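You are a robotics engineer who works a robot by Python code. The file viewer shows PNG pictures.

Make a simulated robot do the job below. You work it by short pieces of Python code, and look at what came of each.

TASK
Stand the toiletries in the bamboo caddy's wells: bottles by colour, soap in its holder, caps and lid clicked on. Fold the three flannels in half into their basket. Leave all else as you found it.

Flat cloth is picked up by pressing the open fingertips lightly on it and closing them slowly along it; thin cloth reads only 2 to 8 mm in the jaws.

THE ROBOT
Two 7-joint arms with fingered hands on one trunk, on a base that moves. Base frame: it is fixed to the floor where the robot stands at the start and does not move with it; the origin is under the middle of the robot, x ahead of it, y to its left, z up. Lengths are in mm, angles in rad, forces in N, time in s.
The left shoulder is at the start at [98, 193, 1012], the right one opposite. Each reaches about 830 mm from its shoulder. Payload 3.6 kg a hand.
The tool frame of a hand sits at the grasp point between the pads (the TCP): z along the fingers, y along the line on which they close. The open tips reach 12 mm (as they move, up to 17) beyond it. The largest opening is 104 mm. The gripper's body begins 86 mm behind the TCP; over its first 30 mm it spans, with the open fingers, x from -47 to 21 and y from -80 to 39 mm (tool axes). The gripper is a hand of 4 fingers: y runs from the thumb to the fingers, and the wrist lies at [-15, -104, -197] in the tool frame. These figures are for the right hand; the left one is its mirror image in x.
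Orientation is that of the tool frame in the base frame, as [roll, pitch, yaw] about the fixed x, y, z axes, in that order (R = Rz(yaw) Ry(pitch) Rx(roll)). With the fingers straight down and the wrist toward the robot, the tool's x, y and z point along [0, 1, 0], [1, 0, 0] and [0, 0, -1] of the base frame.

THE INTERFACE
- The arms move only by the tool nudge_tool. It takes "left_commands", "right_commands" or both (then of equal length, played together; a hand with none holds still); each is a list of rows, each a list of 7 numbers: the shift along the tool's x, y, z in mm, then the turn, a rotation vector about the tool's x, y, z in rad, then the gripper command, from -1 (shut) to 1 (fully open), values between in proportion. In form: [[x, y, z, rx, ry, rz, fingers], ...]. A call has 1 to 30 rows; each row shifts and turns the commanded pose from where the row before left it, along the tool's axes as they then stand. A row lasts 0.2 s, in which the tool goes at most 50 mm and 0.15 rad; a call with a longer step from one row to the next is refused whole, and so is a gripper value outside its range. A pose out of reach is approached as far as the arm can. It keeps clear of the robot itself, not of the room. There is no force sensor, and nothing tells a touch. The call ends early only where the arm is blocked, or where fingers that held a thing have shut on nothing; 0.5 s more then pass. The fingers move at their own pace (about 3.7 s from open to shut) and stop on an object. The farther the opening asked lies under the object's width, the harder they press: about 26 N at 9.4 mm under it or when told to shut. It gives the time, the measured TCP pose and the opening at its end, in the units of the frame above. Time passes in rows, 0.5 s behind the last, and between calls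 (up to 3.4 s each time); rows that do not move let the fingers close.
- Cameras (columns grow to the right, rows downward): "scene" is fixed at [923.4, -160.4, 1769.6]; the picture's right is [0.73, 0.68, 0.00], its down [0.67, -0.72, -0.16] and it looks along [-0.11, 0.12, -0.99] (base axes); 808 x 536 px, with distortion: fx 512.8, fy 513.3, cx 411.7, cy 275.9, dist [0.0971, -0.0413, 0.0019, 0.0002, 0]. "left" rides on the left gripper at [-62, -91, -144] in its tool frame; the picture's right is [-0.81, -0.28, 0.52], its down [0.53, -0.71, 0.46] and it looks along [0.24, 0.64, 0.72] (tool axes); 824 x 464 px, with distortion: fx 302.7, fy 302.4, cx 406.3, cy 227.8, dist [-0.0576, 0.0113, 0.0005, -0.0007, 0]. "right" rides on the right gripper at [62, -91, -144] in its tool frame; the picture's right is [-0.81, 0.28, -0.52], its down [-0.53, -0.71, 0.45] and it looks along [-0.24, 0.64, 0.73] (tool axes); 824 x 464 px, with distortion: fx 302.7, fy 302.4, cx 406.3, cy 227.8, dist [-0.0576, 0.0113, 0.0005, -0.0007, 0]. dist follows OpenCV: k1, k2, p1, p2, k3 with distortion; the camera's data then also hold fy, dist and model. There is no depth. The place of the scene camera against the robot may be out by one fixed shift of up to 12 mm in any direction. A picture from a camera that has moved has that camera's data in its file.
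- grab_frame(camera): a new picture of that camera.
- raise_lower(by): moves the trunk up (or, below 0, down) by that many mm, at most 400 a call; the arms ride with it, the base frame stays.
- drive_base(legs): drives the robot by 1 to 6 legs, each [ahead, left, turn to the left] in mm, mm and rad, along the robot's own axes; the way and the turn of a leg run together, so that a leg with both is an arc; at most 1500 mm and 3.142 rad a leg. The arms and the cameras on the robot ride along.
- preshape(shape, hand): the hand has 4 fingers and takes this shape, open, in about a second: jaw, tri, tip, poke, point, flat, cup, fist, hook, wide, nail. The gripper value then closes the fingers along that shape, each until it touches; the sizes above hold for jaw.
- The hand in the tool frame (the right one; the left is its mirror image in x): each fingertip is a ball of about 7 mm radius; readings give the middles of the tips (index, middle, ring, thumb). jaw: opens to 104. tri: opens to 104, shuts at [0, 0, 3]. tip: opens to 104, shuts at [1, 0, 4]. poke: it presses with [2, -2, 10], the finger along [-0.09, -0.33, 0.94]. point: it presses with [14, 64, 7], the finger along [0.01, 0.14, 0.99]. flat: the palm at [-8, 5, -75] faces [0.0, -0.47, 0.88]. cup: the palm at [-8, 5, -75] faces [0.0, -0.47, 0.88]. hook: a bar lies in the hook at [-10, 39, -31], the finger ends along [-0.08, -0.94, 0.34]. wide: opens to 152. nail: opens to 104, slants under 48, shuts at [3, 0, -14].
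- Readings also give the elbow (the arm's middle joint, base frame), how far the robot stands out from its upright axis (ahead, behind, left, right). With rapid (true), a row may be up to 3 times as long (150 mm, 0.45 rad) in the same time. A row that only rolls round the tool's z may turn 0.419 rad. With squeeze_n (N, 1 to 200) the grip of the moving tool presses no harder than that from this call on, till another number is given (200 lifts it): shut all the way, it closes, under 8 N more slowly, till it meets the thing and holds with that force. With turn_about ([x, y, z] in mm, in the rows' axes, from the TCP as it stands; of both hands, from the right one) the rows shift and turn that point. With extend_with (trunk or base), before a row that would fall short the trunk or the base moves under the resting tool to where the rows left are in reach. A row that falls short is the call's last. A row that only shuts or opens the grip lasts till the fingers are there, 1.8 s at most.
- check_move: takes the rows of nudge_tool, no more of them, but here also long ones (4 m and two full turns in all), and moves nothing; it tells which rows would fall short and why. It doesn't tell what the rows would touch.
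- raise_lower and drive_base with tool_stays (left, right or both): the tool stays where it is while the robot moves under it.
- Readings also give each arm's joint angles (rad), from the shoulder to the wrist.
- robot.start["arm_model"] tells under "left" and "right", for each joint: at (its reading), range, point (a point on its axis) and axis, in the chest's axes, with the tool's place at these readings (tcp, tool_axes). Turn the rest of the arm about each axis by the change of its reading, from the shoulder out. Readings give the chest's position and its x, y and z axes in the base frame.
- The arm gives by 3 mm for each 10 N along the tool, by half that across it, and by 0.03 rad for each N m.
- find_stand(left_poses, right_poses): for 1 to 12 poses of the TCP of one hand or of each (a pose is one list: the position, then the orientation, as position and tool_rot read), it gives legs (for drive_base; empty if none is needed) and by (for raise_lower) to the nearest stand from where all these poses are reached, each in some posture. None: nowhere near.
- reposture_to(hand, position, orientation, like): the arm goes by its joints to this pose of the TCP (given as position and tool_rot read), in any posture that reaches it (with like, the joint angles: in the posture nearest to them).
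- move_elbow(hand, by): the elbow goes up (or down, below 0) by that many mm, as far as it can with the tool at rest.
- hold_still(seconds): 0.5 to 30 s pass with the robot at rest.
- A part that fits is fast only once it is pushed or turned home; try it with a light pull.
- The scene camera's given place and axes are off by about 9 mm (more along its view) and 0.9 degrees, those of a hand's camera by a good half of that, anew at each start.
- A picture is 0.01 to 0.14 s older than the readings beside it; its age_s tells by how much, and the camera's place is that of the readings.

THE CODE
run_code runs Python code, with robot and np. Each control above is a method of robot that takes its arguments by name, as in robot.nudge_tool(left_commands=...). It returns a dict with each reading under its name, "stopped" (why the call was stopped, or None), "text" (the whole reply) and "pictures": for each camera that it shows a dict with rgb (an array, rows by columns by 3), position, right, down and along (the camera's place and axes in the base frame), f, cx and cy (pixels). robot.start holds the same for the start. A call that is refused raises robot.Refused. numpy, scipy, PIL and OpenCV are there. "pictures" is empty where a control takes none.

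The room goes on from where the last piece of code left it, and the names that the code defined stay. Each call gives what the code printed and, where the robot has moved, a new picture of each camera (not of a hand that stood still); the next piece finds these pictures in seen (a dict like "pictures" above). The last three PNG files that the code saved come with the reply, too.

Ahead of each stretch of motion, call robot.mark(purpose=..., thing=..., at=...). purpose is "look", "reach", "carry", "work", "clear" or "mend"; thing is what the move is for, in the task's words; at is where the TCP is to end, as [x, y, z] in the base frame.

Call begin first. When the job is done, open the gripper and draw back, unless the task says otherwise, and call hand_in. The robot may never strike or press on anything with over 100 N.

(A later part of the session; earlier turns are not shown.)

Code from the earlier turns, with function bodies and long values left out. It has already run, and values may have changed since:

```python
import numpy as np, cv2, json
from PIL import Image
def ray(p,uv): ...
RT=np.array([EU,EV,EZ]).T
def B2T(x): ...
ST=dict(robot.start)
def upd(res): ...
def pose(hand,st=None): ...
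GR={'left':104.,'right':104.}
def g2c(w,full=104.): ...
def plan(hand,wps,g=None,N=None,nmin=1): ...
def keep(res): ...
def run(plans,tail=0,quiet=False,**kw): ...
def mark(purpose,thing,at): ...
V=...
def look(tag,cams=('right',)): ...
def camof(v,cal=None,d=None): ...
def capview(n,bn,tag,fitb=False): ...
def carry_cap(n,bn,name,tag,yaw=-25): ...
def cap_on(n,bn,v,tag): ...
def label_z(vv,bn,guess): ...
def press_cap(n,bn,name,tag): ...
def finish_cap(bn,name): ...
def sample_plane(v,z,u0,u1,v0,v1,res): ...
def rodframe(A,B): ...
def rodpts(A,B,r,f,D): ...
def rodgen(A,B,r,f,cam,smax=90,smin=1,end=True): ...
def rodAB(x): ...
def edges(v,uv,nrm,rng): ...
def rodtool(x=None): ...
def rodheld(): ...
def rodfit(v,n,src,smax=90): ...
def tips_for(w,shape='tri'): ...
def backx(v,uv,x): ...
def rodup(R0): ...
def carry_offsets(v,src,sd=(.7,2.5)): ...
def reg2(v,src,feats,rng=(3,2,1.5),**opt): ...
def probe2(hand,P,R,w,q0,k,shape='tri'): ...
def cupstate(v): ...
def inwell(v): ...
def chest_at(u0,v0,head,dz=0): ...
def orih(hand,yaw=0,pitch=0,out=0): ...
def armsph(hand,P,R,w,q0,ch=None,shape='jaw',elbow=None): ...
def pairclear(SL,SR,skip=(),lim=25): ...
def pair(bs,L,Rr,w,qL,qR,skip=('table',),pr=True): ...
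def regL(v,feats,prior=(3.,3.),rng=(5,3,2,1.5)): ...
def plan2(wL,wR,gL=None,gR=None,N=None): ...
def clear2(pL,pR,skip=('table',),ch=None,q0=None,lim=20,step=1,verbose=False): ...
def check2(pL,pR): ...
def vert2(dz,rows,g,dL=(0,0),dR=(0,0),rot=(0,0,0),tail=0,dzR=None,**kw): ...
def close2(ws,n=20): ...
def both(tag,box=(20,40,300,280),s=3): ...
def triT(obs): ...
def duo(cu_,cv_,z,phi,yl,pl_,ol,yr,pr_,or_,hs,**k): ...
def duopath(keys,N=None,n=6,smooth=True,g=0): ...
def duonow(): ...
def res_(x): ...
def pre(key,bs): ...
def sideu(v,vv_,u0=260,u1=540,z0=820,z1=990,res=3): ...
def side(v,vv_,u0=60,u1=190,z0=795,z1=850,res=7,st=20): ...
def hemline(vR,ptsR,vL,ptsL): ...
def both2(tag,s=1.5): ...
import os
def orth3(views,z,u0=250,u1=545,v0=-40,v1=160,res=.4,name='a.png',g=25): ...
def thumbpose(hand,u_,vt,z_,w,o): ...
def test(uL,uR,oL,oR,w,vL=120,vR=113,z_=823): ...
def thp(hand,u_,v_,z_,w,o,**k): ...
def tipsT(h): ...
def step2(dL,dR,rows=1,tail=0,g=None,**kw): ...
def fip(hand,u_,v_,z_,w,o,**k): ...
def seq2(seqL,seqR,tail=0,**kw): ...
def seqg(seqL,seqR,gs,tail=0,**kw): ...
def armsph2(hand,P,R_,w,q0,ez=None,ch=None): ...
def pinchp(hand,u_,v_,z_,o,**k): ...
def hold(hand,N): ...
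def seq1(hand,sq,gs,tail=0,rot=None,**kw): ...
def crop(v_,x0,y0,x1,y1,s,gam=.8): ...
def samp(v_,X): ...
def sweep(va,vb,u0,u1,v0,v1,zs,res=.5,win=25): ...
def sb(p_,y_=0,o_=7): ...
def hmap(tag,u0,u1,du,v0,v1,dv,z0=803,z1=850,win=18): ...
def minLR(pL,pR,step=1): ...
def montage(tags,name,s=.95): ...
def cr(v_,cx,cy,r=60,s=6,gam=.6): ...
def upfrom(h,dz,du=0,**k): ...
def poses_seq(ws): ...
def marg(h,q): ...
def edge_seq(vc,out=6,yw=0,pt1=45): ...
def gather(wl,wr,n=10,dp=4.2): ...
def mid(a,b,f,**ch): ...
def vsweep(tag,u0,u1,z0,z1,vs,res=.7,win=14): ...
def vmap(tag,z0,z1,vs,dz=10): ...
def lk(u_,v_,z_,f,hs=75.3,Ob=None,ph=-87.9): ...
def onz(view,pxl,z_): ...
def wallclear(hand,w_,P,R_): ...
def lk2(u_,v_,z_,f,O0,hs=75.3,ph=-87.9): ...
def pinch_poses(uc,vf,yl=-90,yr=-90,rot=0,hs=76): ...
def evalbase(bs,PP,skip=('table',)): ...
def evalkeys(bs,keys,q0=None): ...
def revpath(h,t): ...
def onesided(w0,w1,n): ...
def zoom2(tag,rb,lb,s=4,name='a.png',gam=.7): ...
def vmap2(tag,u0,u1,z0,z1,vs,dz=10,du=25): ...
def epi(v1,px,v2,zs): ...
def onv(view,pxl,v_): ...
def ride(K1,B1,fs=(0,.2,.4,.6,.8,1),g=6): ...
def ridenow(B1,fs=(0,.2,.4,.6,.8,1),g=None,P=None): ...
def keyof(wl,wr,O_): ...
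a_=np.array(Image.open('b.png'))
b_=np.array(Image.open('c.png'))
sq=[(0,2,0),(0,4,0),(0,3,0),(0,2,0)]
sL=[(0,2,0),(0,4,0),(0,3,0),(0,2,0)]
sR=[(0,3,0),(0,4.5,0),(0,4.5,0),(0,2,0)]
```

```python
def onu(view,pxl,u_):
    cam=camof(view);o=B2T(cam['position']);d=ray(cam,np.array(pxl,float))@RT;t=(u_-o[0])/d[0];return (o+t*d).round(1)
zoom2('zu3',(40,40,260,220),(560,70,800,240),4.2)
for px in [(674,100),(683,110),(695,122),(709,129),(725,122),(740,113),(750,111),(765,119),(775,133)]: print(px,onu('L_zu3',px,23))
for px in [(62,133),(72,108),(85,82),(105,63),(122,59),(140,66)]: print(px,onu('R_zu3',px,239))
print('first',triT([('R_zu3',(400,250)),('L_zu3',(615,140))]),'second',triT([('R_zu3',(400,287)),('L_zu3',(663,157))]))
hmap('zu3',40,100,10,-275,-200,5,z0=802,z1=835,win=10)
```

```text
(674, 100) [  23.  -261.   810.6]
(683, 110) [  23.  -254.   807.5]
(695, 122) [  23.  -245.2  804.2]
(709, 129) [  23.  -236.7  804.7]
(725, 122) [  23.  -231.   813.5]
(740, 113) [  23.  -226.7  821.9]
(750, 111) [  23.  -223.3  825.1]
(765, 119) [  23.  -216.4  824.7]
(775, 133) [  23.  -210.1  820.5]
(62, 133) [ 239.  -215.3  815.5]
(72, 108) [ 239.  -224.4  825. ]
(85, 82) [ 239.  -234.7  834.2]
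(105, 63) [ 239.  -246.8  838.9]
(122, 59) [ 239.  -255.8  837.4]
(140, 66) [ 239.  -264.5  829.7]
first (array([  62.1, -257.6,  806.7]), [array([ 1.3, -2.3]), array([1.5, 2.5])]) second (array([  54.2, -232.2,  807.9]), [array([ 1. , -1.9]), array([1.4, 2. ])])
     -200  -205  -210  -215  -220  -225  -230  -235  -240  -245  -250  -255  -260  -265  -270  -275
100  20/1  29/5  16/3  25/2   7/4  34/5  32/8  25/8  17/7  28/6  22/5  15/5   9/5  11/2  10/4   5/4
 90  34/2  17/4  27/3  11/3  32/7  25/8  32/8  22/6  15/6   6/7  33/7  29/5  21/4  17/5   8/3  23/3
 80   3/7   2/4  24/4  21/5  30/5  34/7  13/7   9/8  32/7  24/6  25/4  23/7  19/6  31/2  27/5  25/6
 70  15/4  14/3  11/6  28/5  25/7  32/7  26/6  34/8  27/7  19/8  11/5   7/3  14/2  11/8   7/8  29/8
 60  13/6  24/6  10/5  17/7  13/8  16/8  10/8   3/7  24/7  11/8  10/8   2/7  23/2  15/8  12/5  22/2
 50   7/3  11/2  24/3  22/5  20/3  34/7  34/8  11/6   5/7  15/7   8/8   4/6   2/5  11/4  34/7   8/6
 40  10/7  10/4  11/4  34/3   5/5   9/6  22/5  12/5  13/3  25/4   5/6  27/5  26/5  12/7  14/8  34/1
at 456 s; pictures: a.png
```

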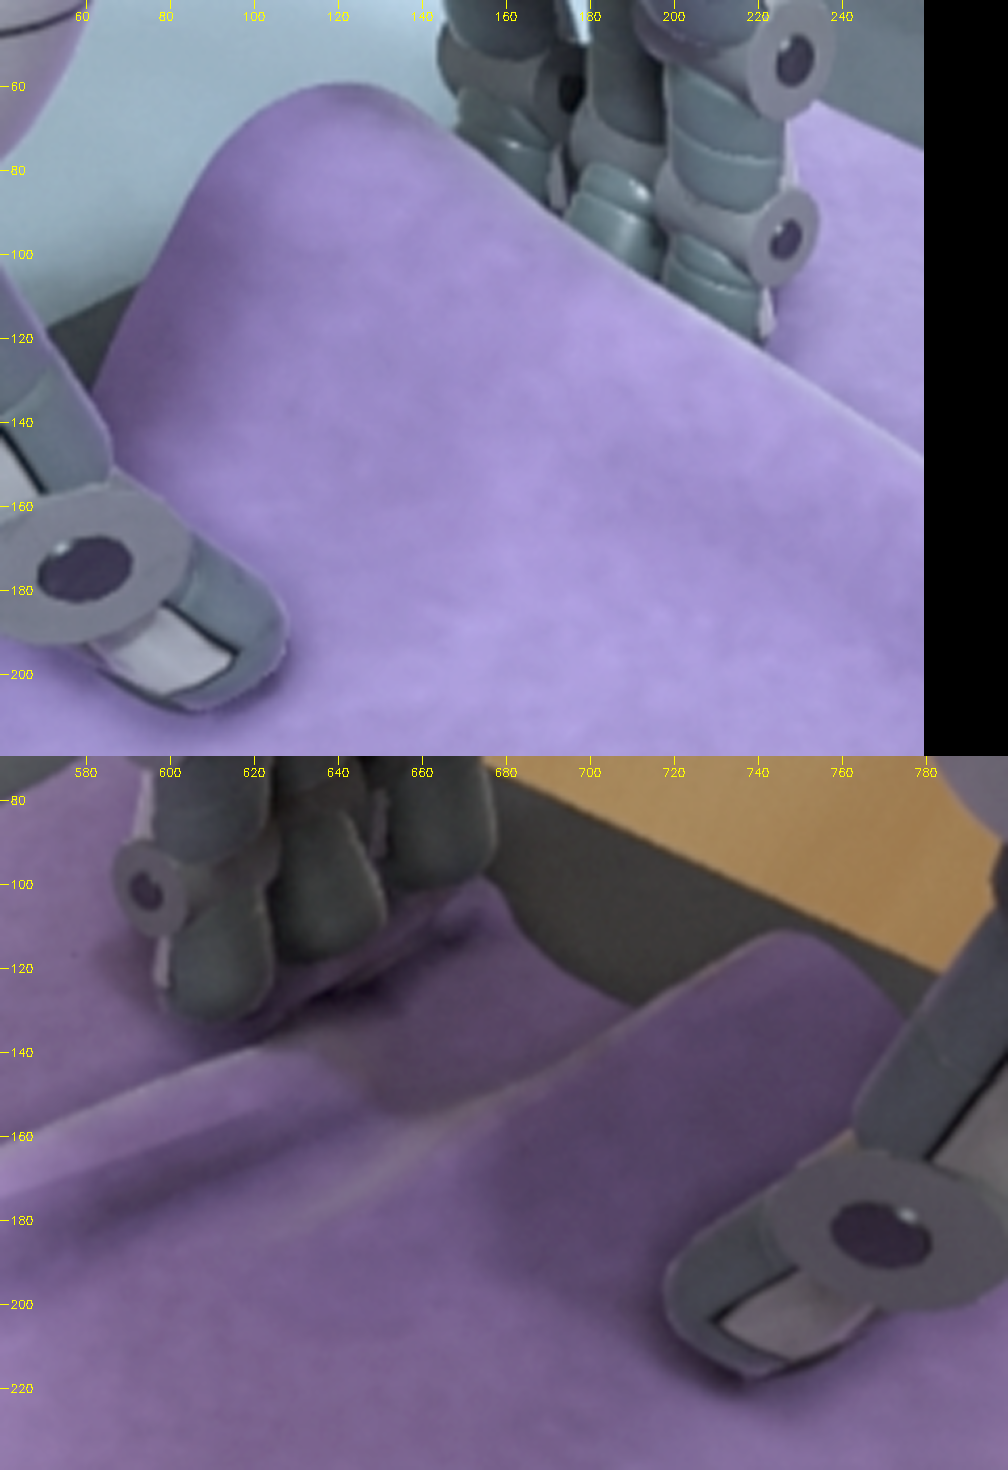

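```python
oL=(-90.5,2,6);oR=(-90.5,3,6)
wL=[fip('left',218,-272,815.5,54,(-90.5,0,6),g=54),fip('left',218,-272.5,816,46,(-90.5,1,6),g=46),fip('left',218,-273,816,38,oL,g=38)]
wR=[fip('right',43.5,-269,822,56,(-90.5,0,6),g=56),fip('right',45,-270,829,42,(-90.5,1,6),g=42),fip('right',46,-271,826,28,oR,g=28)]
pl=plan2(wL,wR,N=8);print(pl[0][2].round(),pl[1][2].round());m=minLR(*pl);print(m)
if m>4:
    mark('reach','purple flannel',pl[1][0][-1])
    run({'left':pl[0],'right':pl[1]},tail=1,quiet=True,squeeze_n=200);print(tipsT('left').tolist(),tipsT('right').tolist(),ST['left_grip_width'],ST['right_grip_width'])
    look('zu4',('left','right','scene'));zoom2('zu4',(40,30,460,330),(380,50,800,330),2.6)
```

```text
[58. 57. 55. 53. 49. 45. 42. 39. 38.] [58. 58. 57. 56. 48. 40. 34. 30. 28.]
8.7
[[201.9, -270.2, 816.5], [218.4, -270.1, 814.3], [235.1, -265.1, 817.2], [206.6, -224.9, 815.9]] [[65.1, -269.4, 826.1], [48.1, -270.8, 823.3], [31.9, -269.8, 826.2], [59.3, -227.7, 823.9]] 30.4 26.4
at 459 s; pictures: scene, right, left, a.png
```

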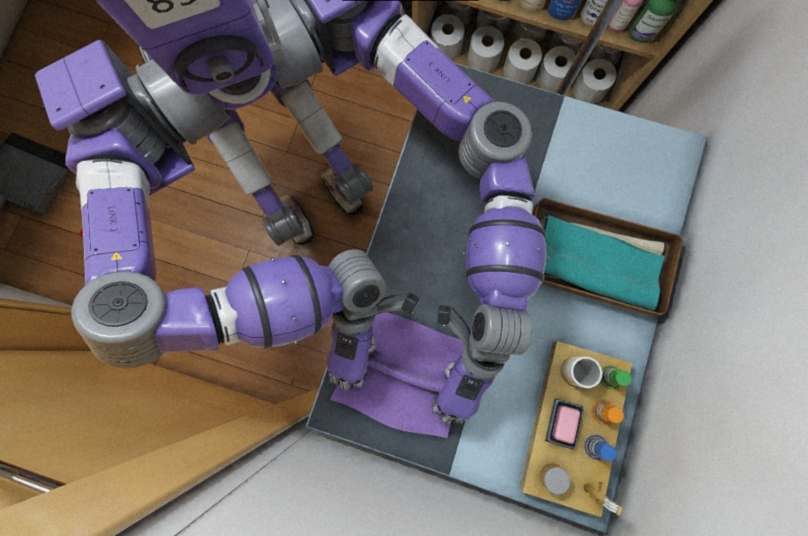

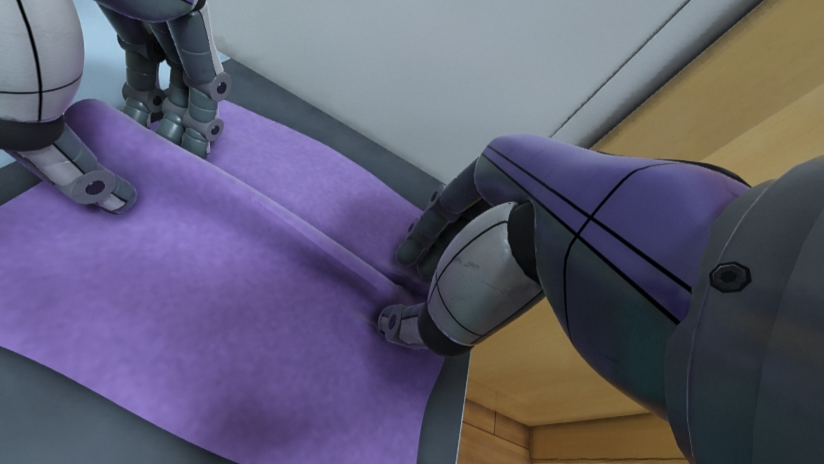

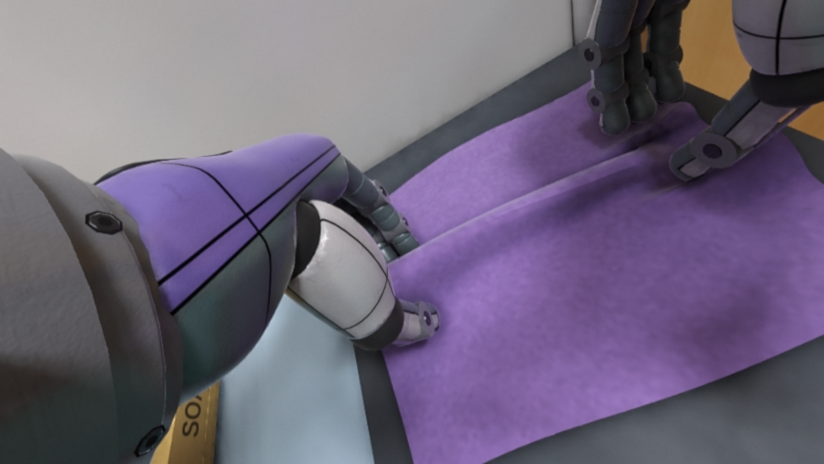

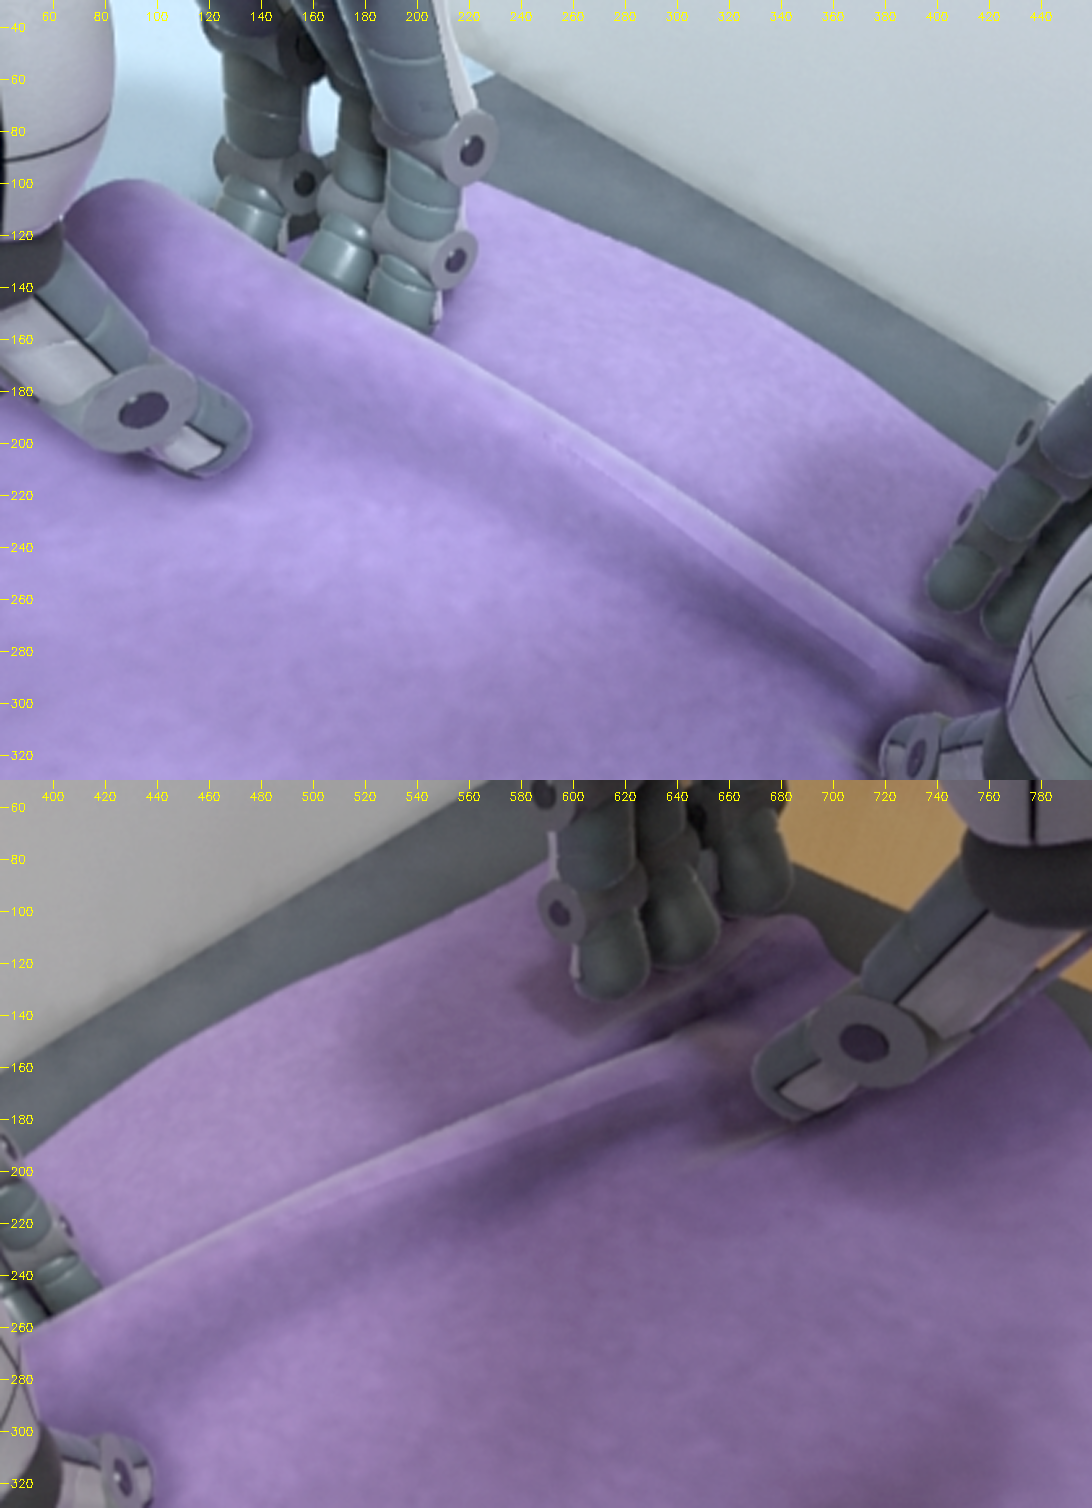

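```python
wL=[fip('left',221.5,-273,816,38,oL,g=38)]
wR=[fip('right',48,-264,820,27,(-90.5,3.5,6),g=28),fip('right',48,-263.5,812.3,27,(-90.5,3.5,6),g=28,v=.4)]
pl=plan2(wL,wR,N=6);m=minLR(*pl);print(m)
if m>4:
    mark('reach','purple flannel',pl[1][0][-1])
    run({'left':pl[0],'right':pl[1]},quiet=True,squeeze_n=200);print(tipsT('left').tolist(),tipsT('right').tolist(),ST['left_grip_width'],ST['right_grip_width'])
    look('zu5',('left','right','scene'));zoom2('zu5',(40,30,460,350),(380,50,800,330),2.6)
```

```text
7.4
[[204.9, -269.0, 817.5], [221.9, -268.3, 815.7], [238.2, -263.0, 816.9], [211.1, -226.7, 815.3]] [[65.8, -262.9, 817.5], [48.6, -263.4, 816.2], [32.6, -262.9, 817.4], [59.6, -222.0, 814.4]] 27.0 26.5
at 460 s; pictures: scene, right, left, a.png
```

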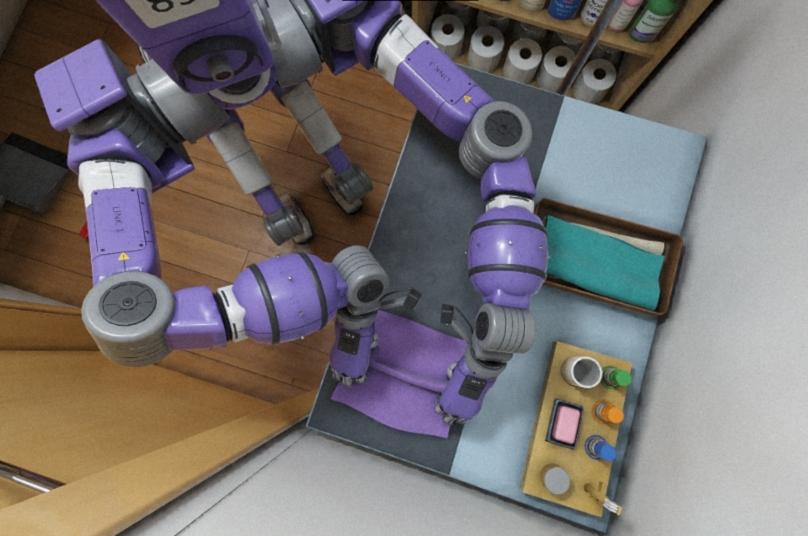

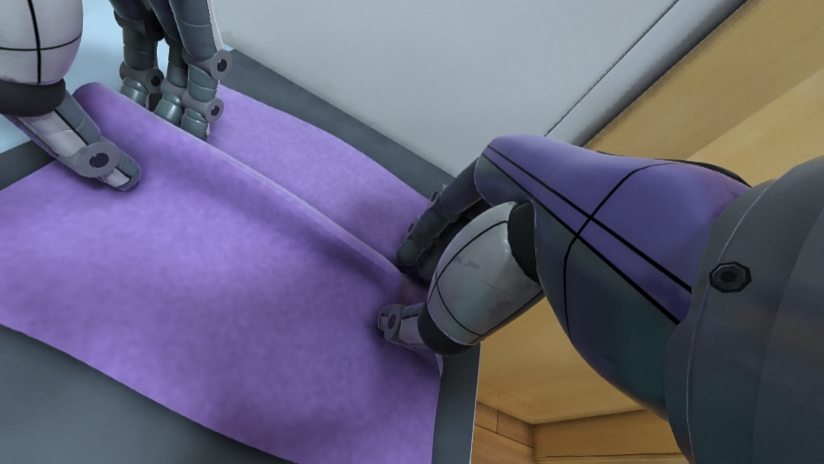

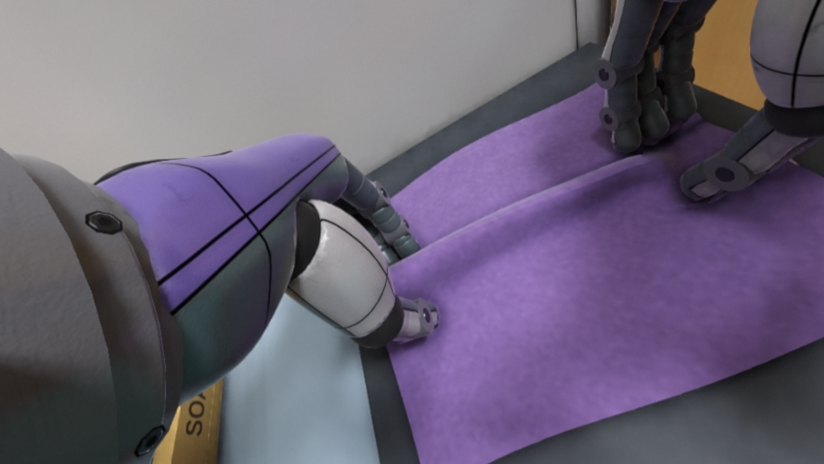

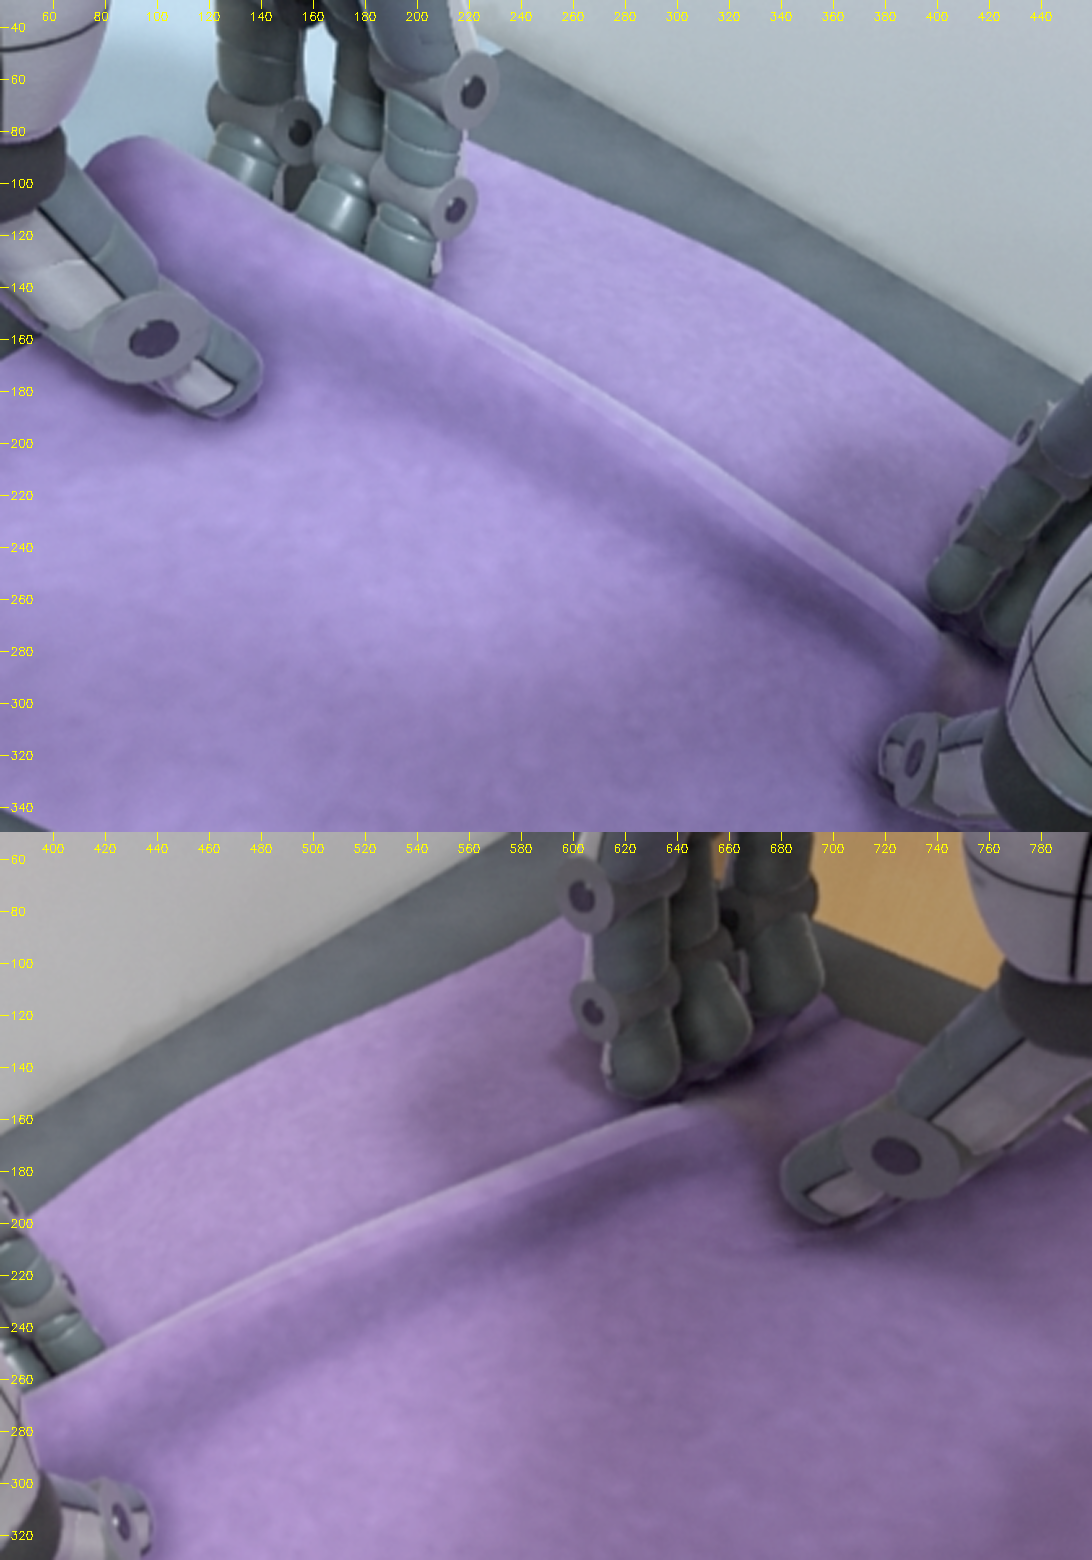

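```python
o2=(-90.5,-3,6)
wR=[fip('right',47,-266,823,28,(-90.5,2,6),g=29),fip('right',45,-281,822,44,(-90.5,-1,6),g=44),fip('right',44,-288,817,48,o2,g=48),fip('right',44,-288,811,48,o2,g=48,v=.4)]
pR=plan('right',wR,N=9);pL=plan('left',[upfrom('left',0)],N=9);m=minLR(pL,pR);print(m)
if m>3:
    mark('mend','purple flannel',pR[0][-1])
    run({'right':pR},quiet=True,squeeze_n=200);print(tipsT('right').tolist(),ST['right_grip_width'])
    p_,R_=pose('right');rows=[[*map(float,(RT@np.array([0,-d,0.]))@R_),0,0,0,g2c(48)] for d in (2,4,5,5,5,4,2)]
    res=upd(robot.nudge_tool(right_commands=rows));keep(res);print(tipsT('right').tolist(),ST['right_grip_width'],res['stopped'])
    look('zu6',('left','right','scene'));zoom2('zu6',(40,30,460,400),(380,30,820,330),2.3)
    orth3(['R_zu6','L_zu6','S_zu6'],806,-20,280,-400,-110,.62,'b.png')
```

```text
19.9
[[59.5, -287.4, 813.1], [43.0, -286.3, 811.8], [26.8, -288.6, 813.8], [54.5, -224.7, 816.2]] 47.4
[[59.5, -313.9, 814.3], [43.6, -311.1, 812.2], [27.0, -313.6, 813.3], [54.9, -249.5, 816.1]] 48.5 None
at 464 s; pictures: scene, right, a.png, b.png
```

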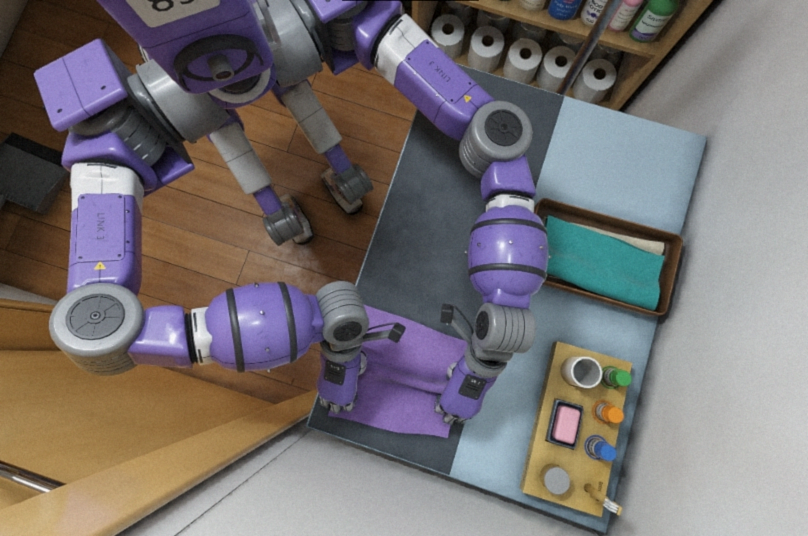

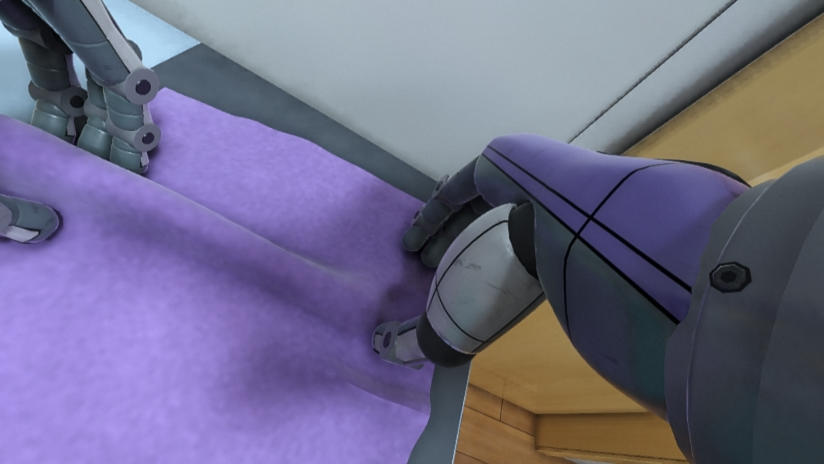

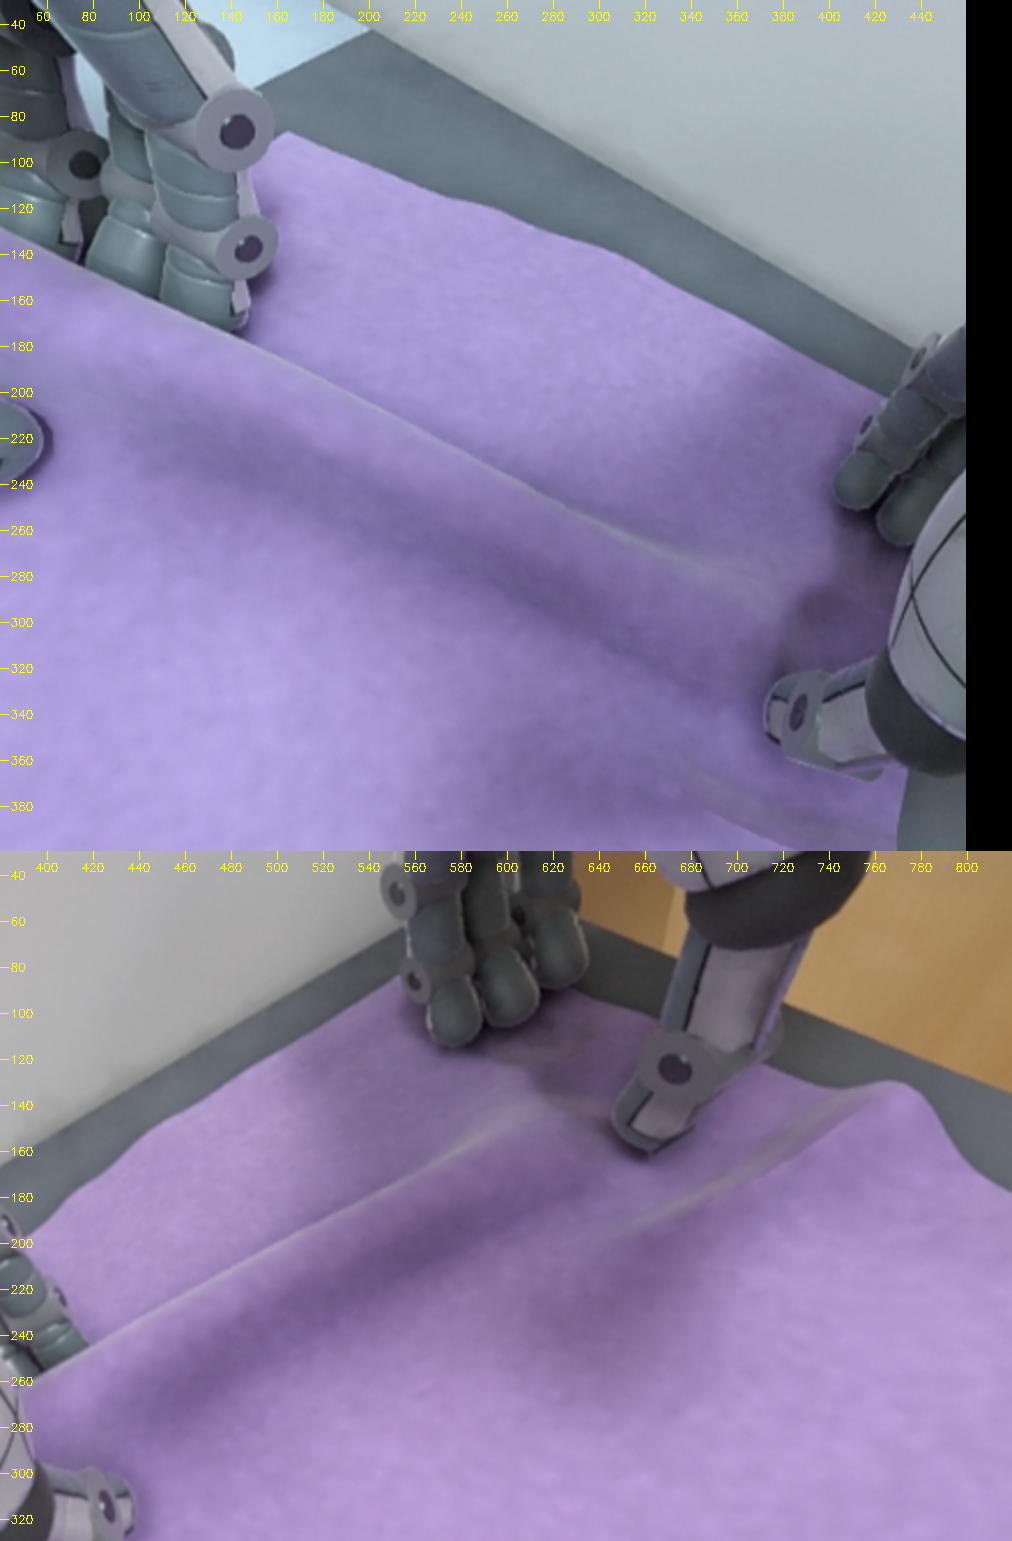

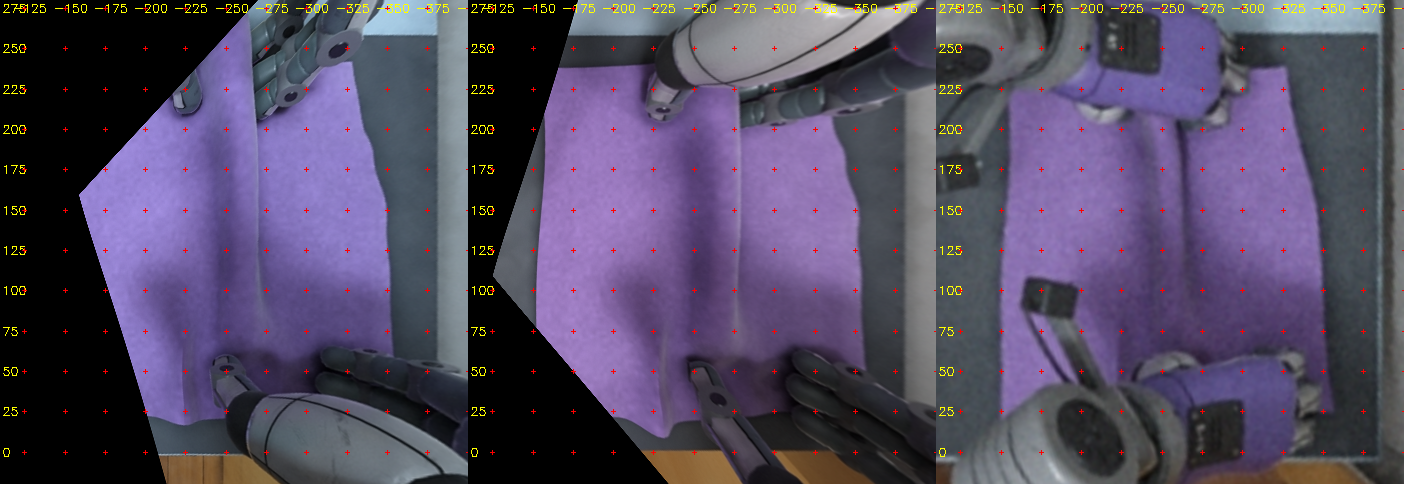

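```python
o3=(-90.5,0,6)
wR=[fip('right',44,-311,819,47,(-90.5,-4,6),g=47),fip('right',45,-287,820,46,(-90.5,-4,6),g=46),fip('right',45.5,-284,816,46,(-90.5,-1,6),g=46),fip('right',45.5,-284,811.2,46,o3,g=46,v=.4)]
pR=plan('right',wR,N=9);pL=plan('left',[upfrom('left',0)],N=9);m=minLR(pL,pR);print(m)
if m>3:
    mark('mend','purple flannel',pR[0][-1])
    run({'right':pR},quiet=True,squeeze_n=200);print(tipsT('right').tolist(),ST['right_grip_width'])
    look('zu7',('left','right','scene'))
    p_,R_=pose('right');rows=[[*map(float,(RT@np.array([0,d,0.]))@R_),0,0,0,g2c(g_)] for d,g_ in ((2,43),(3,40),(3,37),(2,34))]
    res=upd(robot.nudge_tool(right_commands=rows));keep(res);GR['right']=34;print(tipsT('right').tolist(),ST['right_grip_width'],res['stopped'])
    look('zu8',('left','right','scene'));zoom2('zu8',(40,30,460,400),(380,30,820,330),2.3)
    Image.fromarray(cv2.resize(V['L_zu7'][1]['rgb'][30:260,520:824],None,fx=3,fy=3,interpolation=cv2.INTER_CUBIC)).save('b.png')
```

```text
16.2
t 465.4 stopped: stopped in row 4 (right hand): the held thing left the tool; the commanded pose is now the measured one
right T [  55.5 -256.7  818.5] w 45.6 elbowT [-220. -289. 1104.] q [2.567, 0.394, -1.995, 1.803, -1.864, 1.559, -0.826]
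   tips [[5.9, 29.2, 3.9], [-10.7, 29.9, 3.2], [-28.7, 31.2, 0.3], [0.3, -29.9, 2.8]]
   TEXT ["right joints allow a turn about the tool's z of: [4.363, -1.571]", 'stopped in row 4 (right hand): the held thing left the tool; the commanded pose is now the measured one']
[[61.6, -285.9, 814.6], [45.0, -286.5, 813.7], [26.8, -287.7, 814.7], [56.3, -226.8, 816.3]] 45.6
[[61.8, -270.8, 815.3], [45.0, -272.1, 812.9], [28.3, -272.1, 815.7], [56.5, -222.6, 816.7]] 34.9 None
at 467 s; pictures: scene, right, a.png, b.png
```

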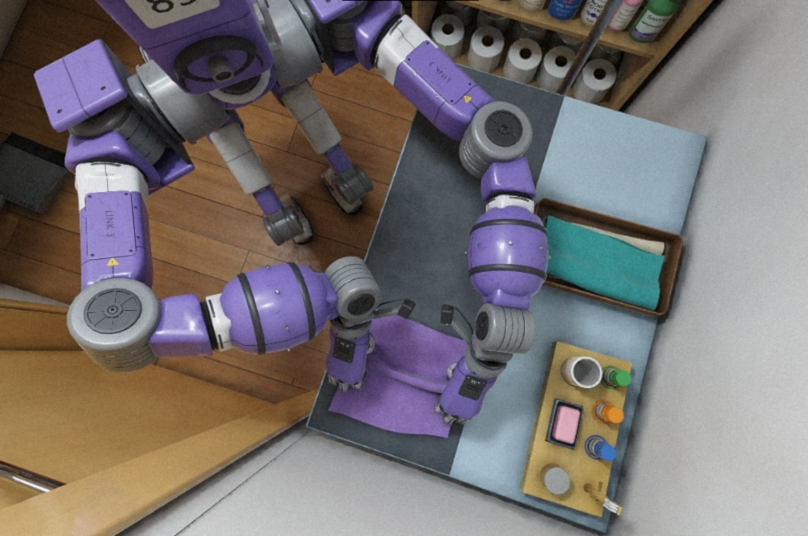

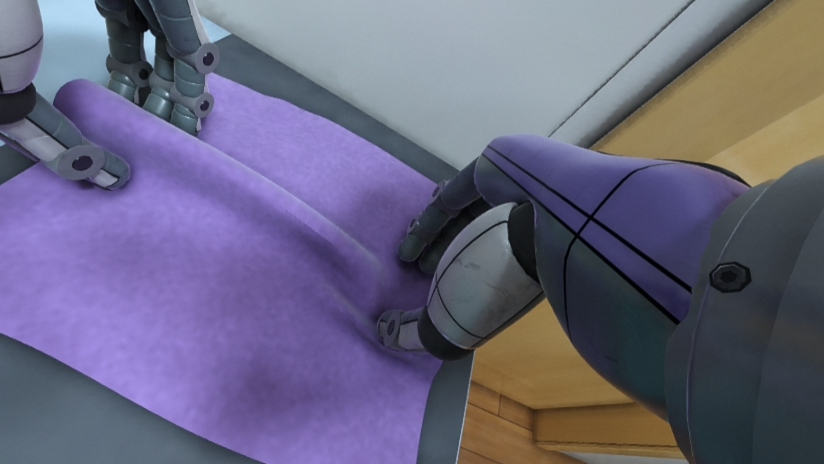

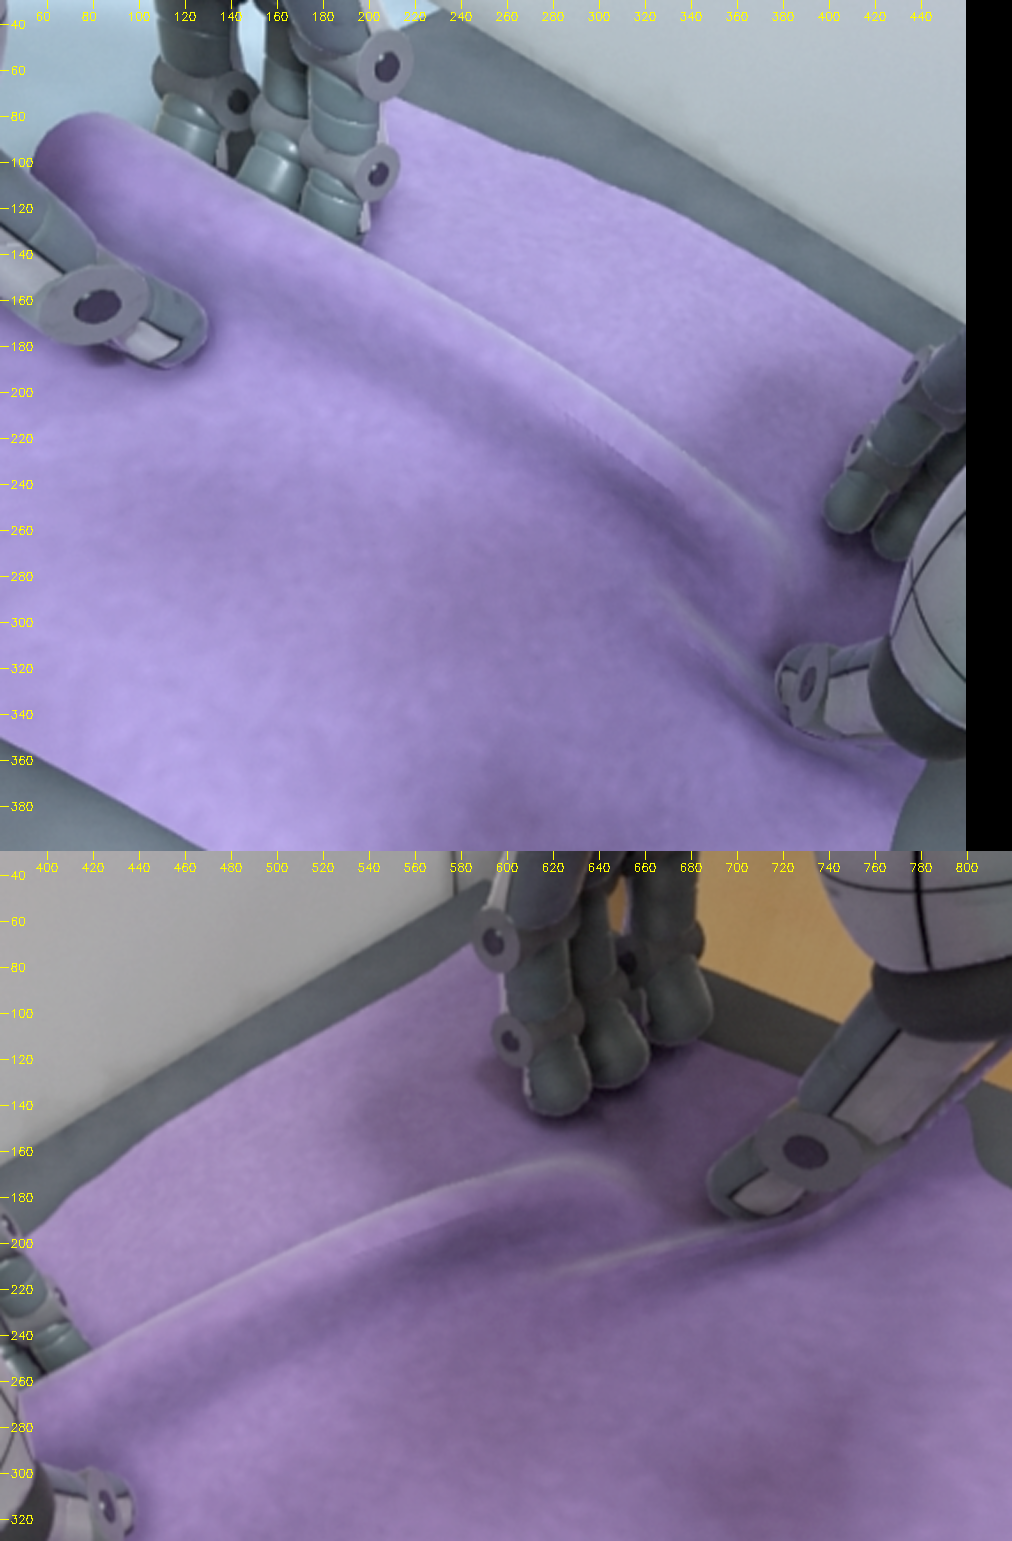

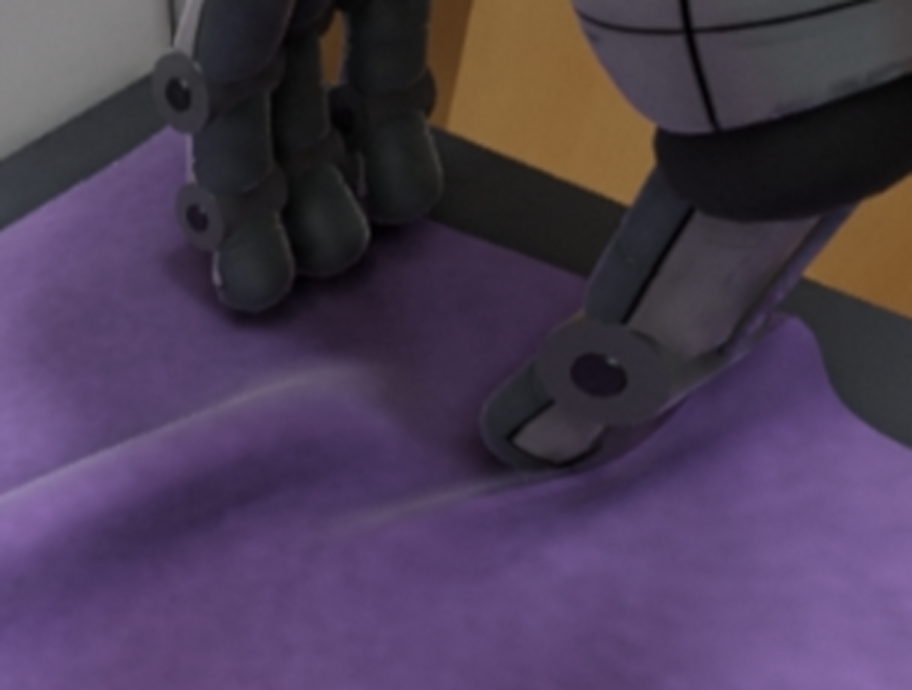

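```python
o4=(-90.5,-8,6);GR['right']=35
wR=[fip('right',45,-272,811.3,35,o4,g=35,v=.5),fip('right',45,-305,811.1,35,o4,g=35,v=.5)]
pR=plan('right',wR,N=12);pL=plan('left',[upfrom('left',0)],N=12);m=minLR(pL,pR);print(m);clear2(pL,pR,lim=40)
if m>3:
    mark('mend','purple flannel',pR[0][-1])
    run({'right':pR},quiet=True,squeeze_n=200);print(tipsT('right').tolist(),ST['right_grip_width'])
    look('zu9',('left','right','scene'));zoom2('zu9',(40,30,460,460),(380,30,820,330),2.1)
    orth3(['R_zu9','L_zu9','S_zu9'],806,-20,280,-400,-110,.62,'b.png')
```

```text
28.8
rows 12 clear {'LR': (15.5, 0)} ikerr [0. 0.] 
  qL [ 2.13  0.37 -1.4   1.03  1.71 -1.   -0.28] [154. 139. 992.] qR [ 2.55  0.49 -1.96  1.73 -1.81  1.48 -0.98] [-244. -305. 1096.]
[[60.7, -304.2, 813.1], [44.8, -303.2, 812.8], [27.3, -304.5, 814.6], [55.1, -255.1, 821.2]] 35.9
at 469 s; pictures: scene, right, a.png, b.png
```

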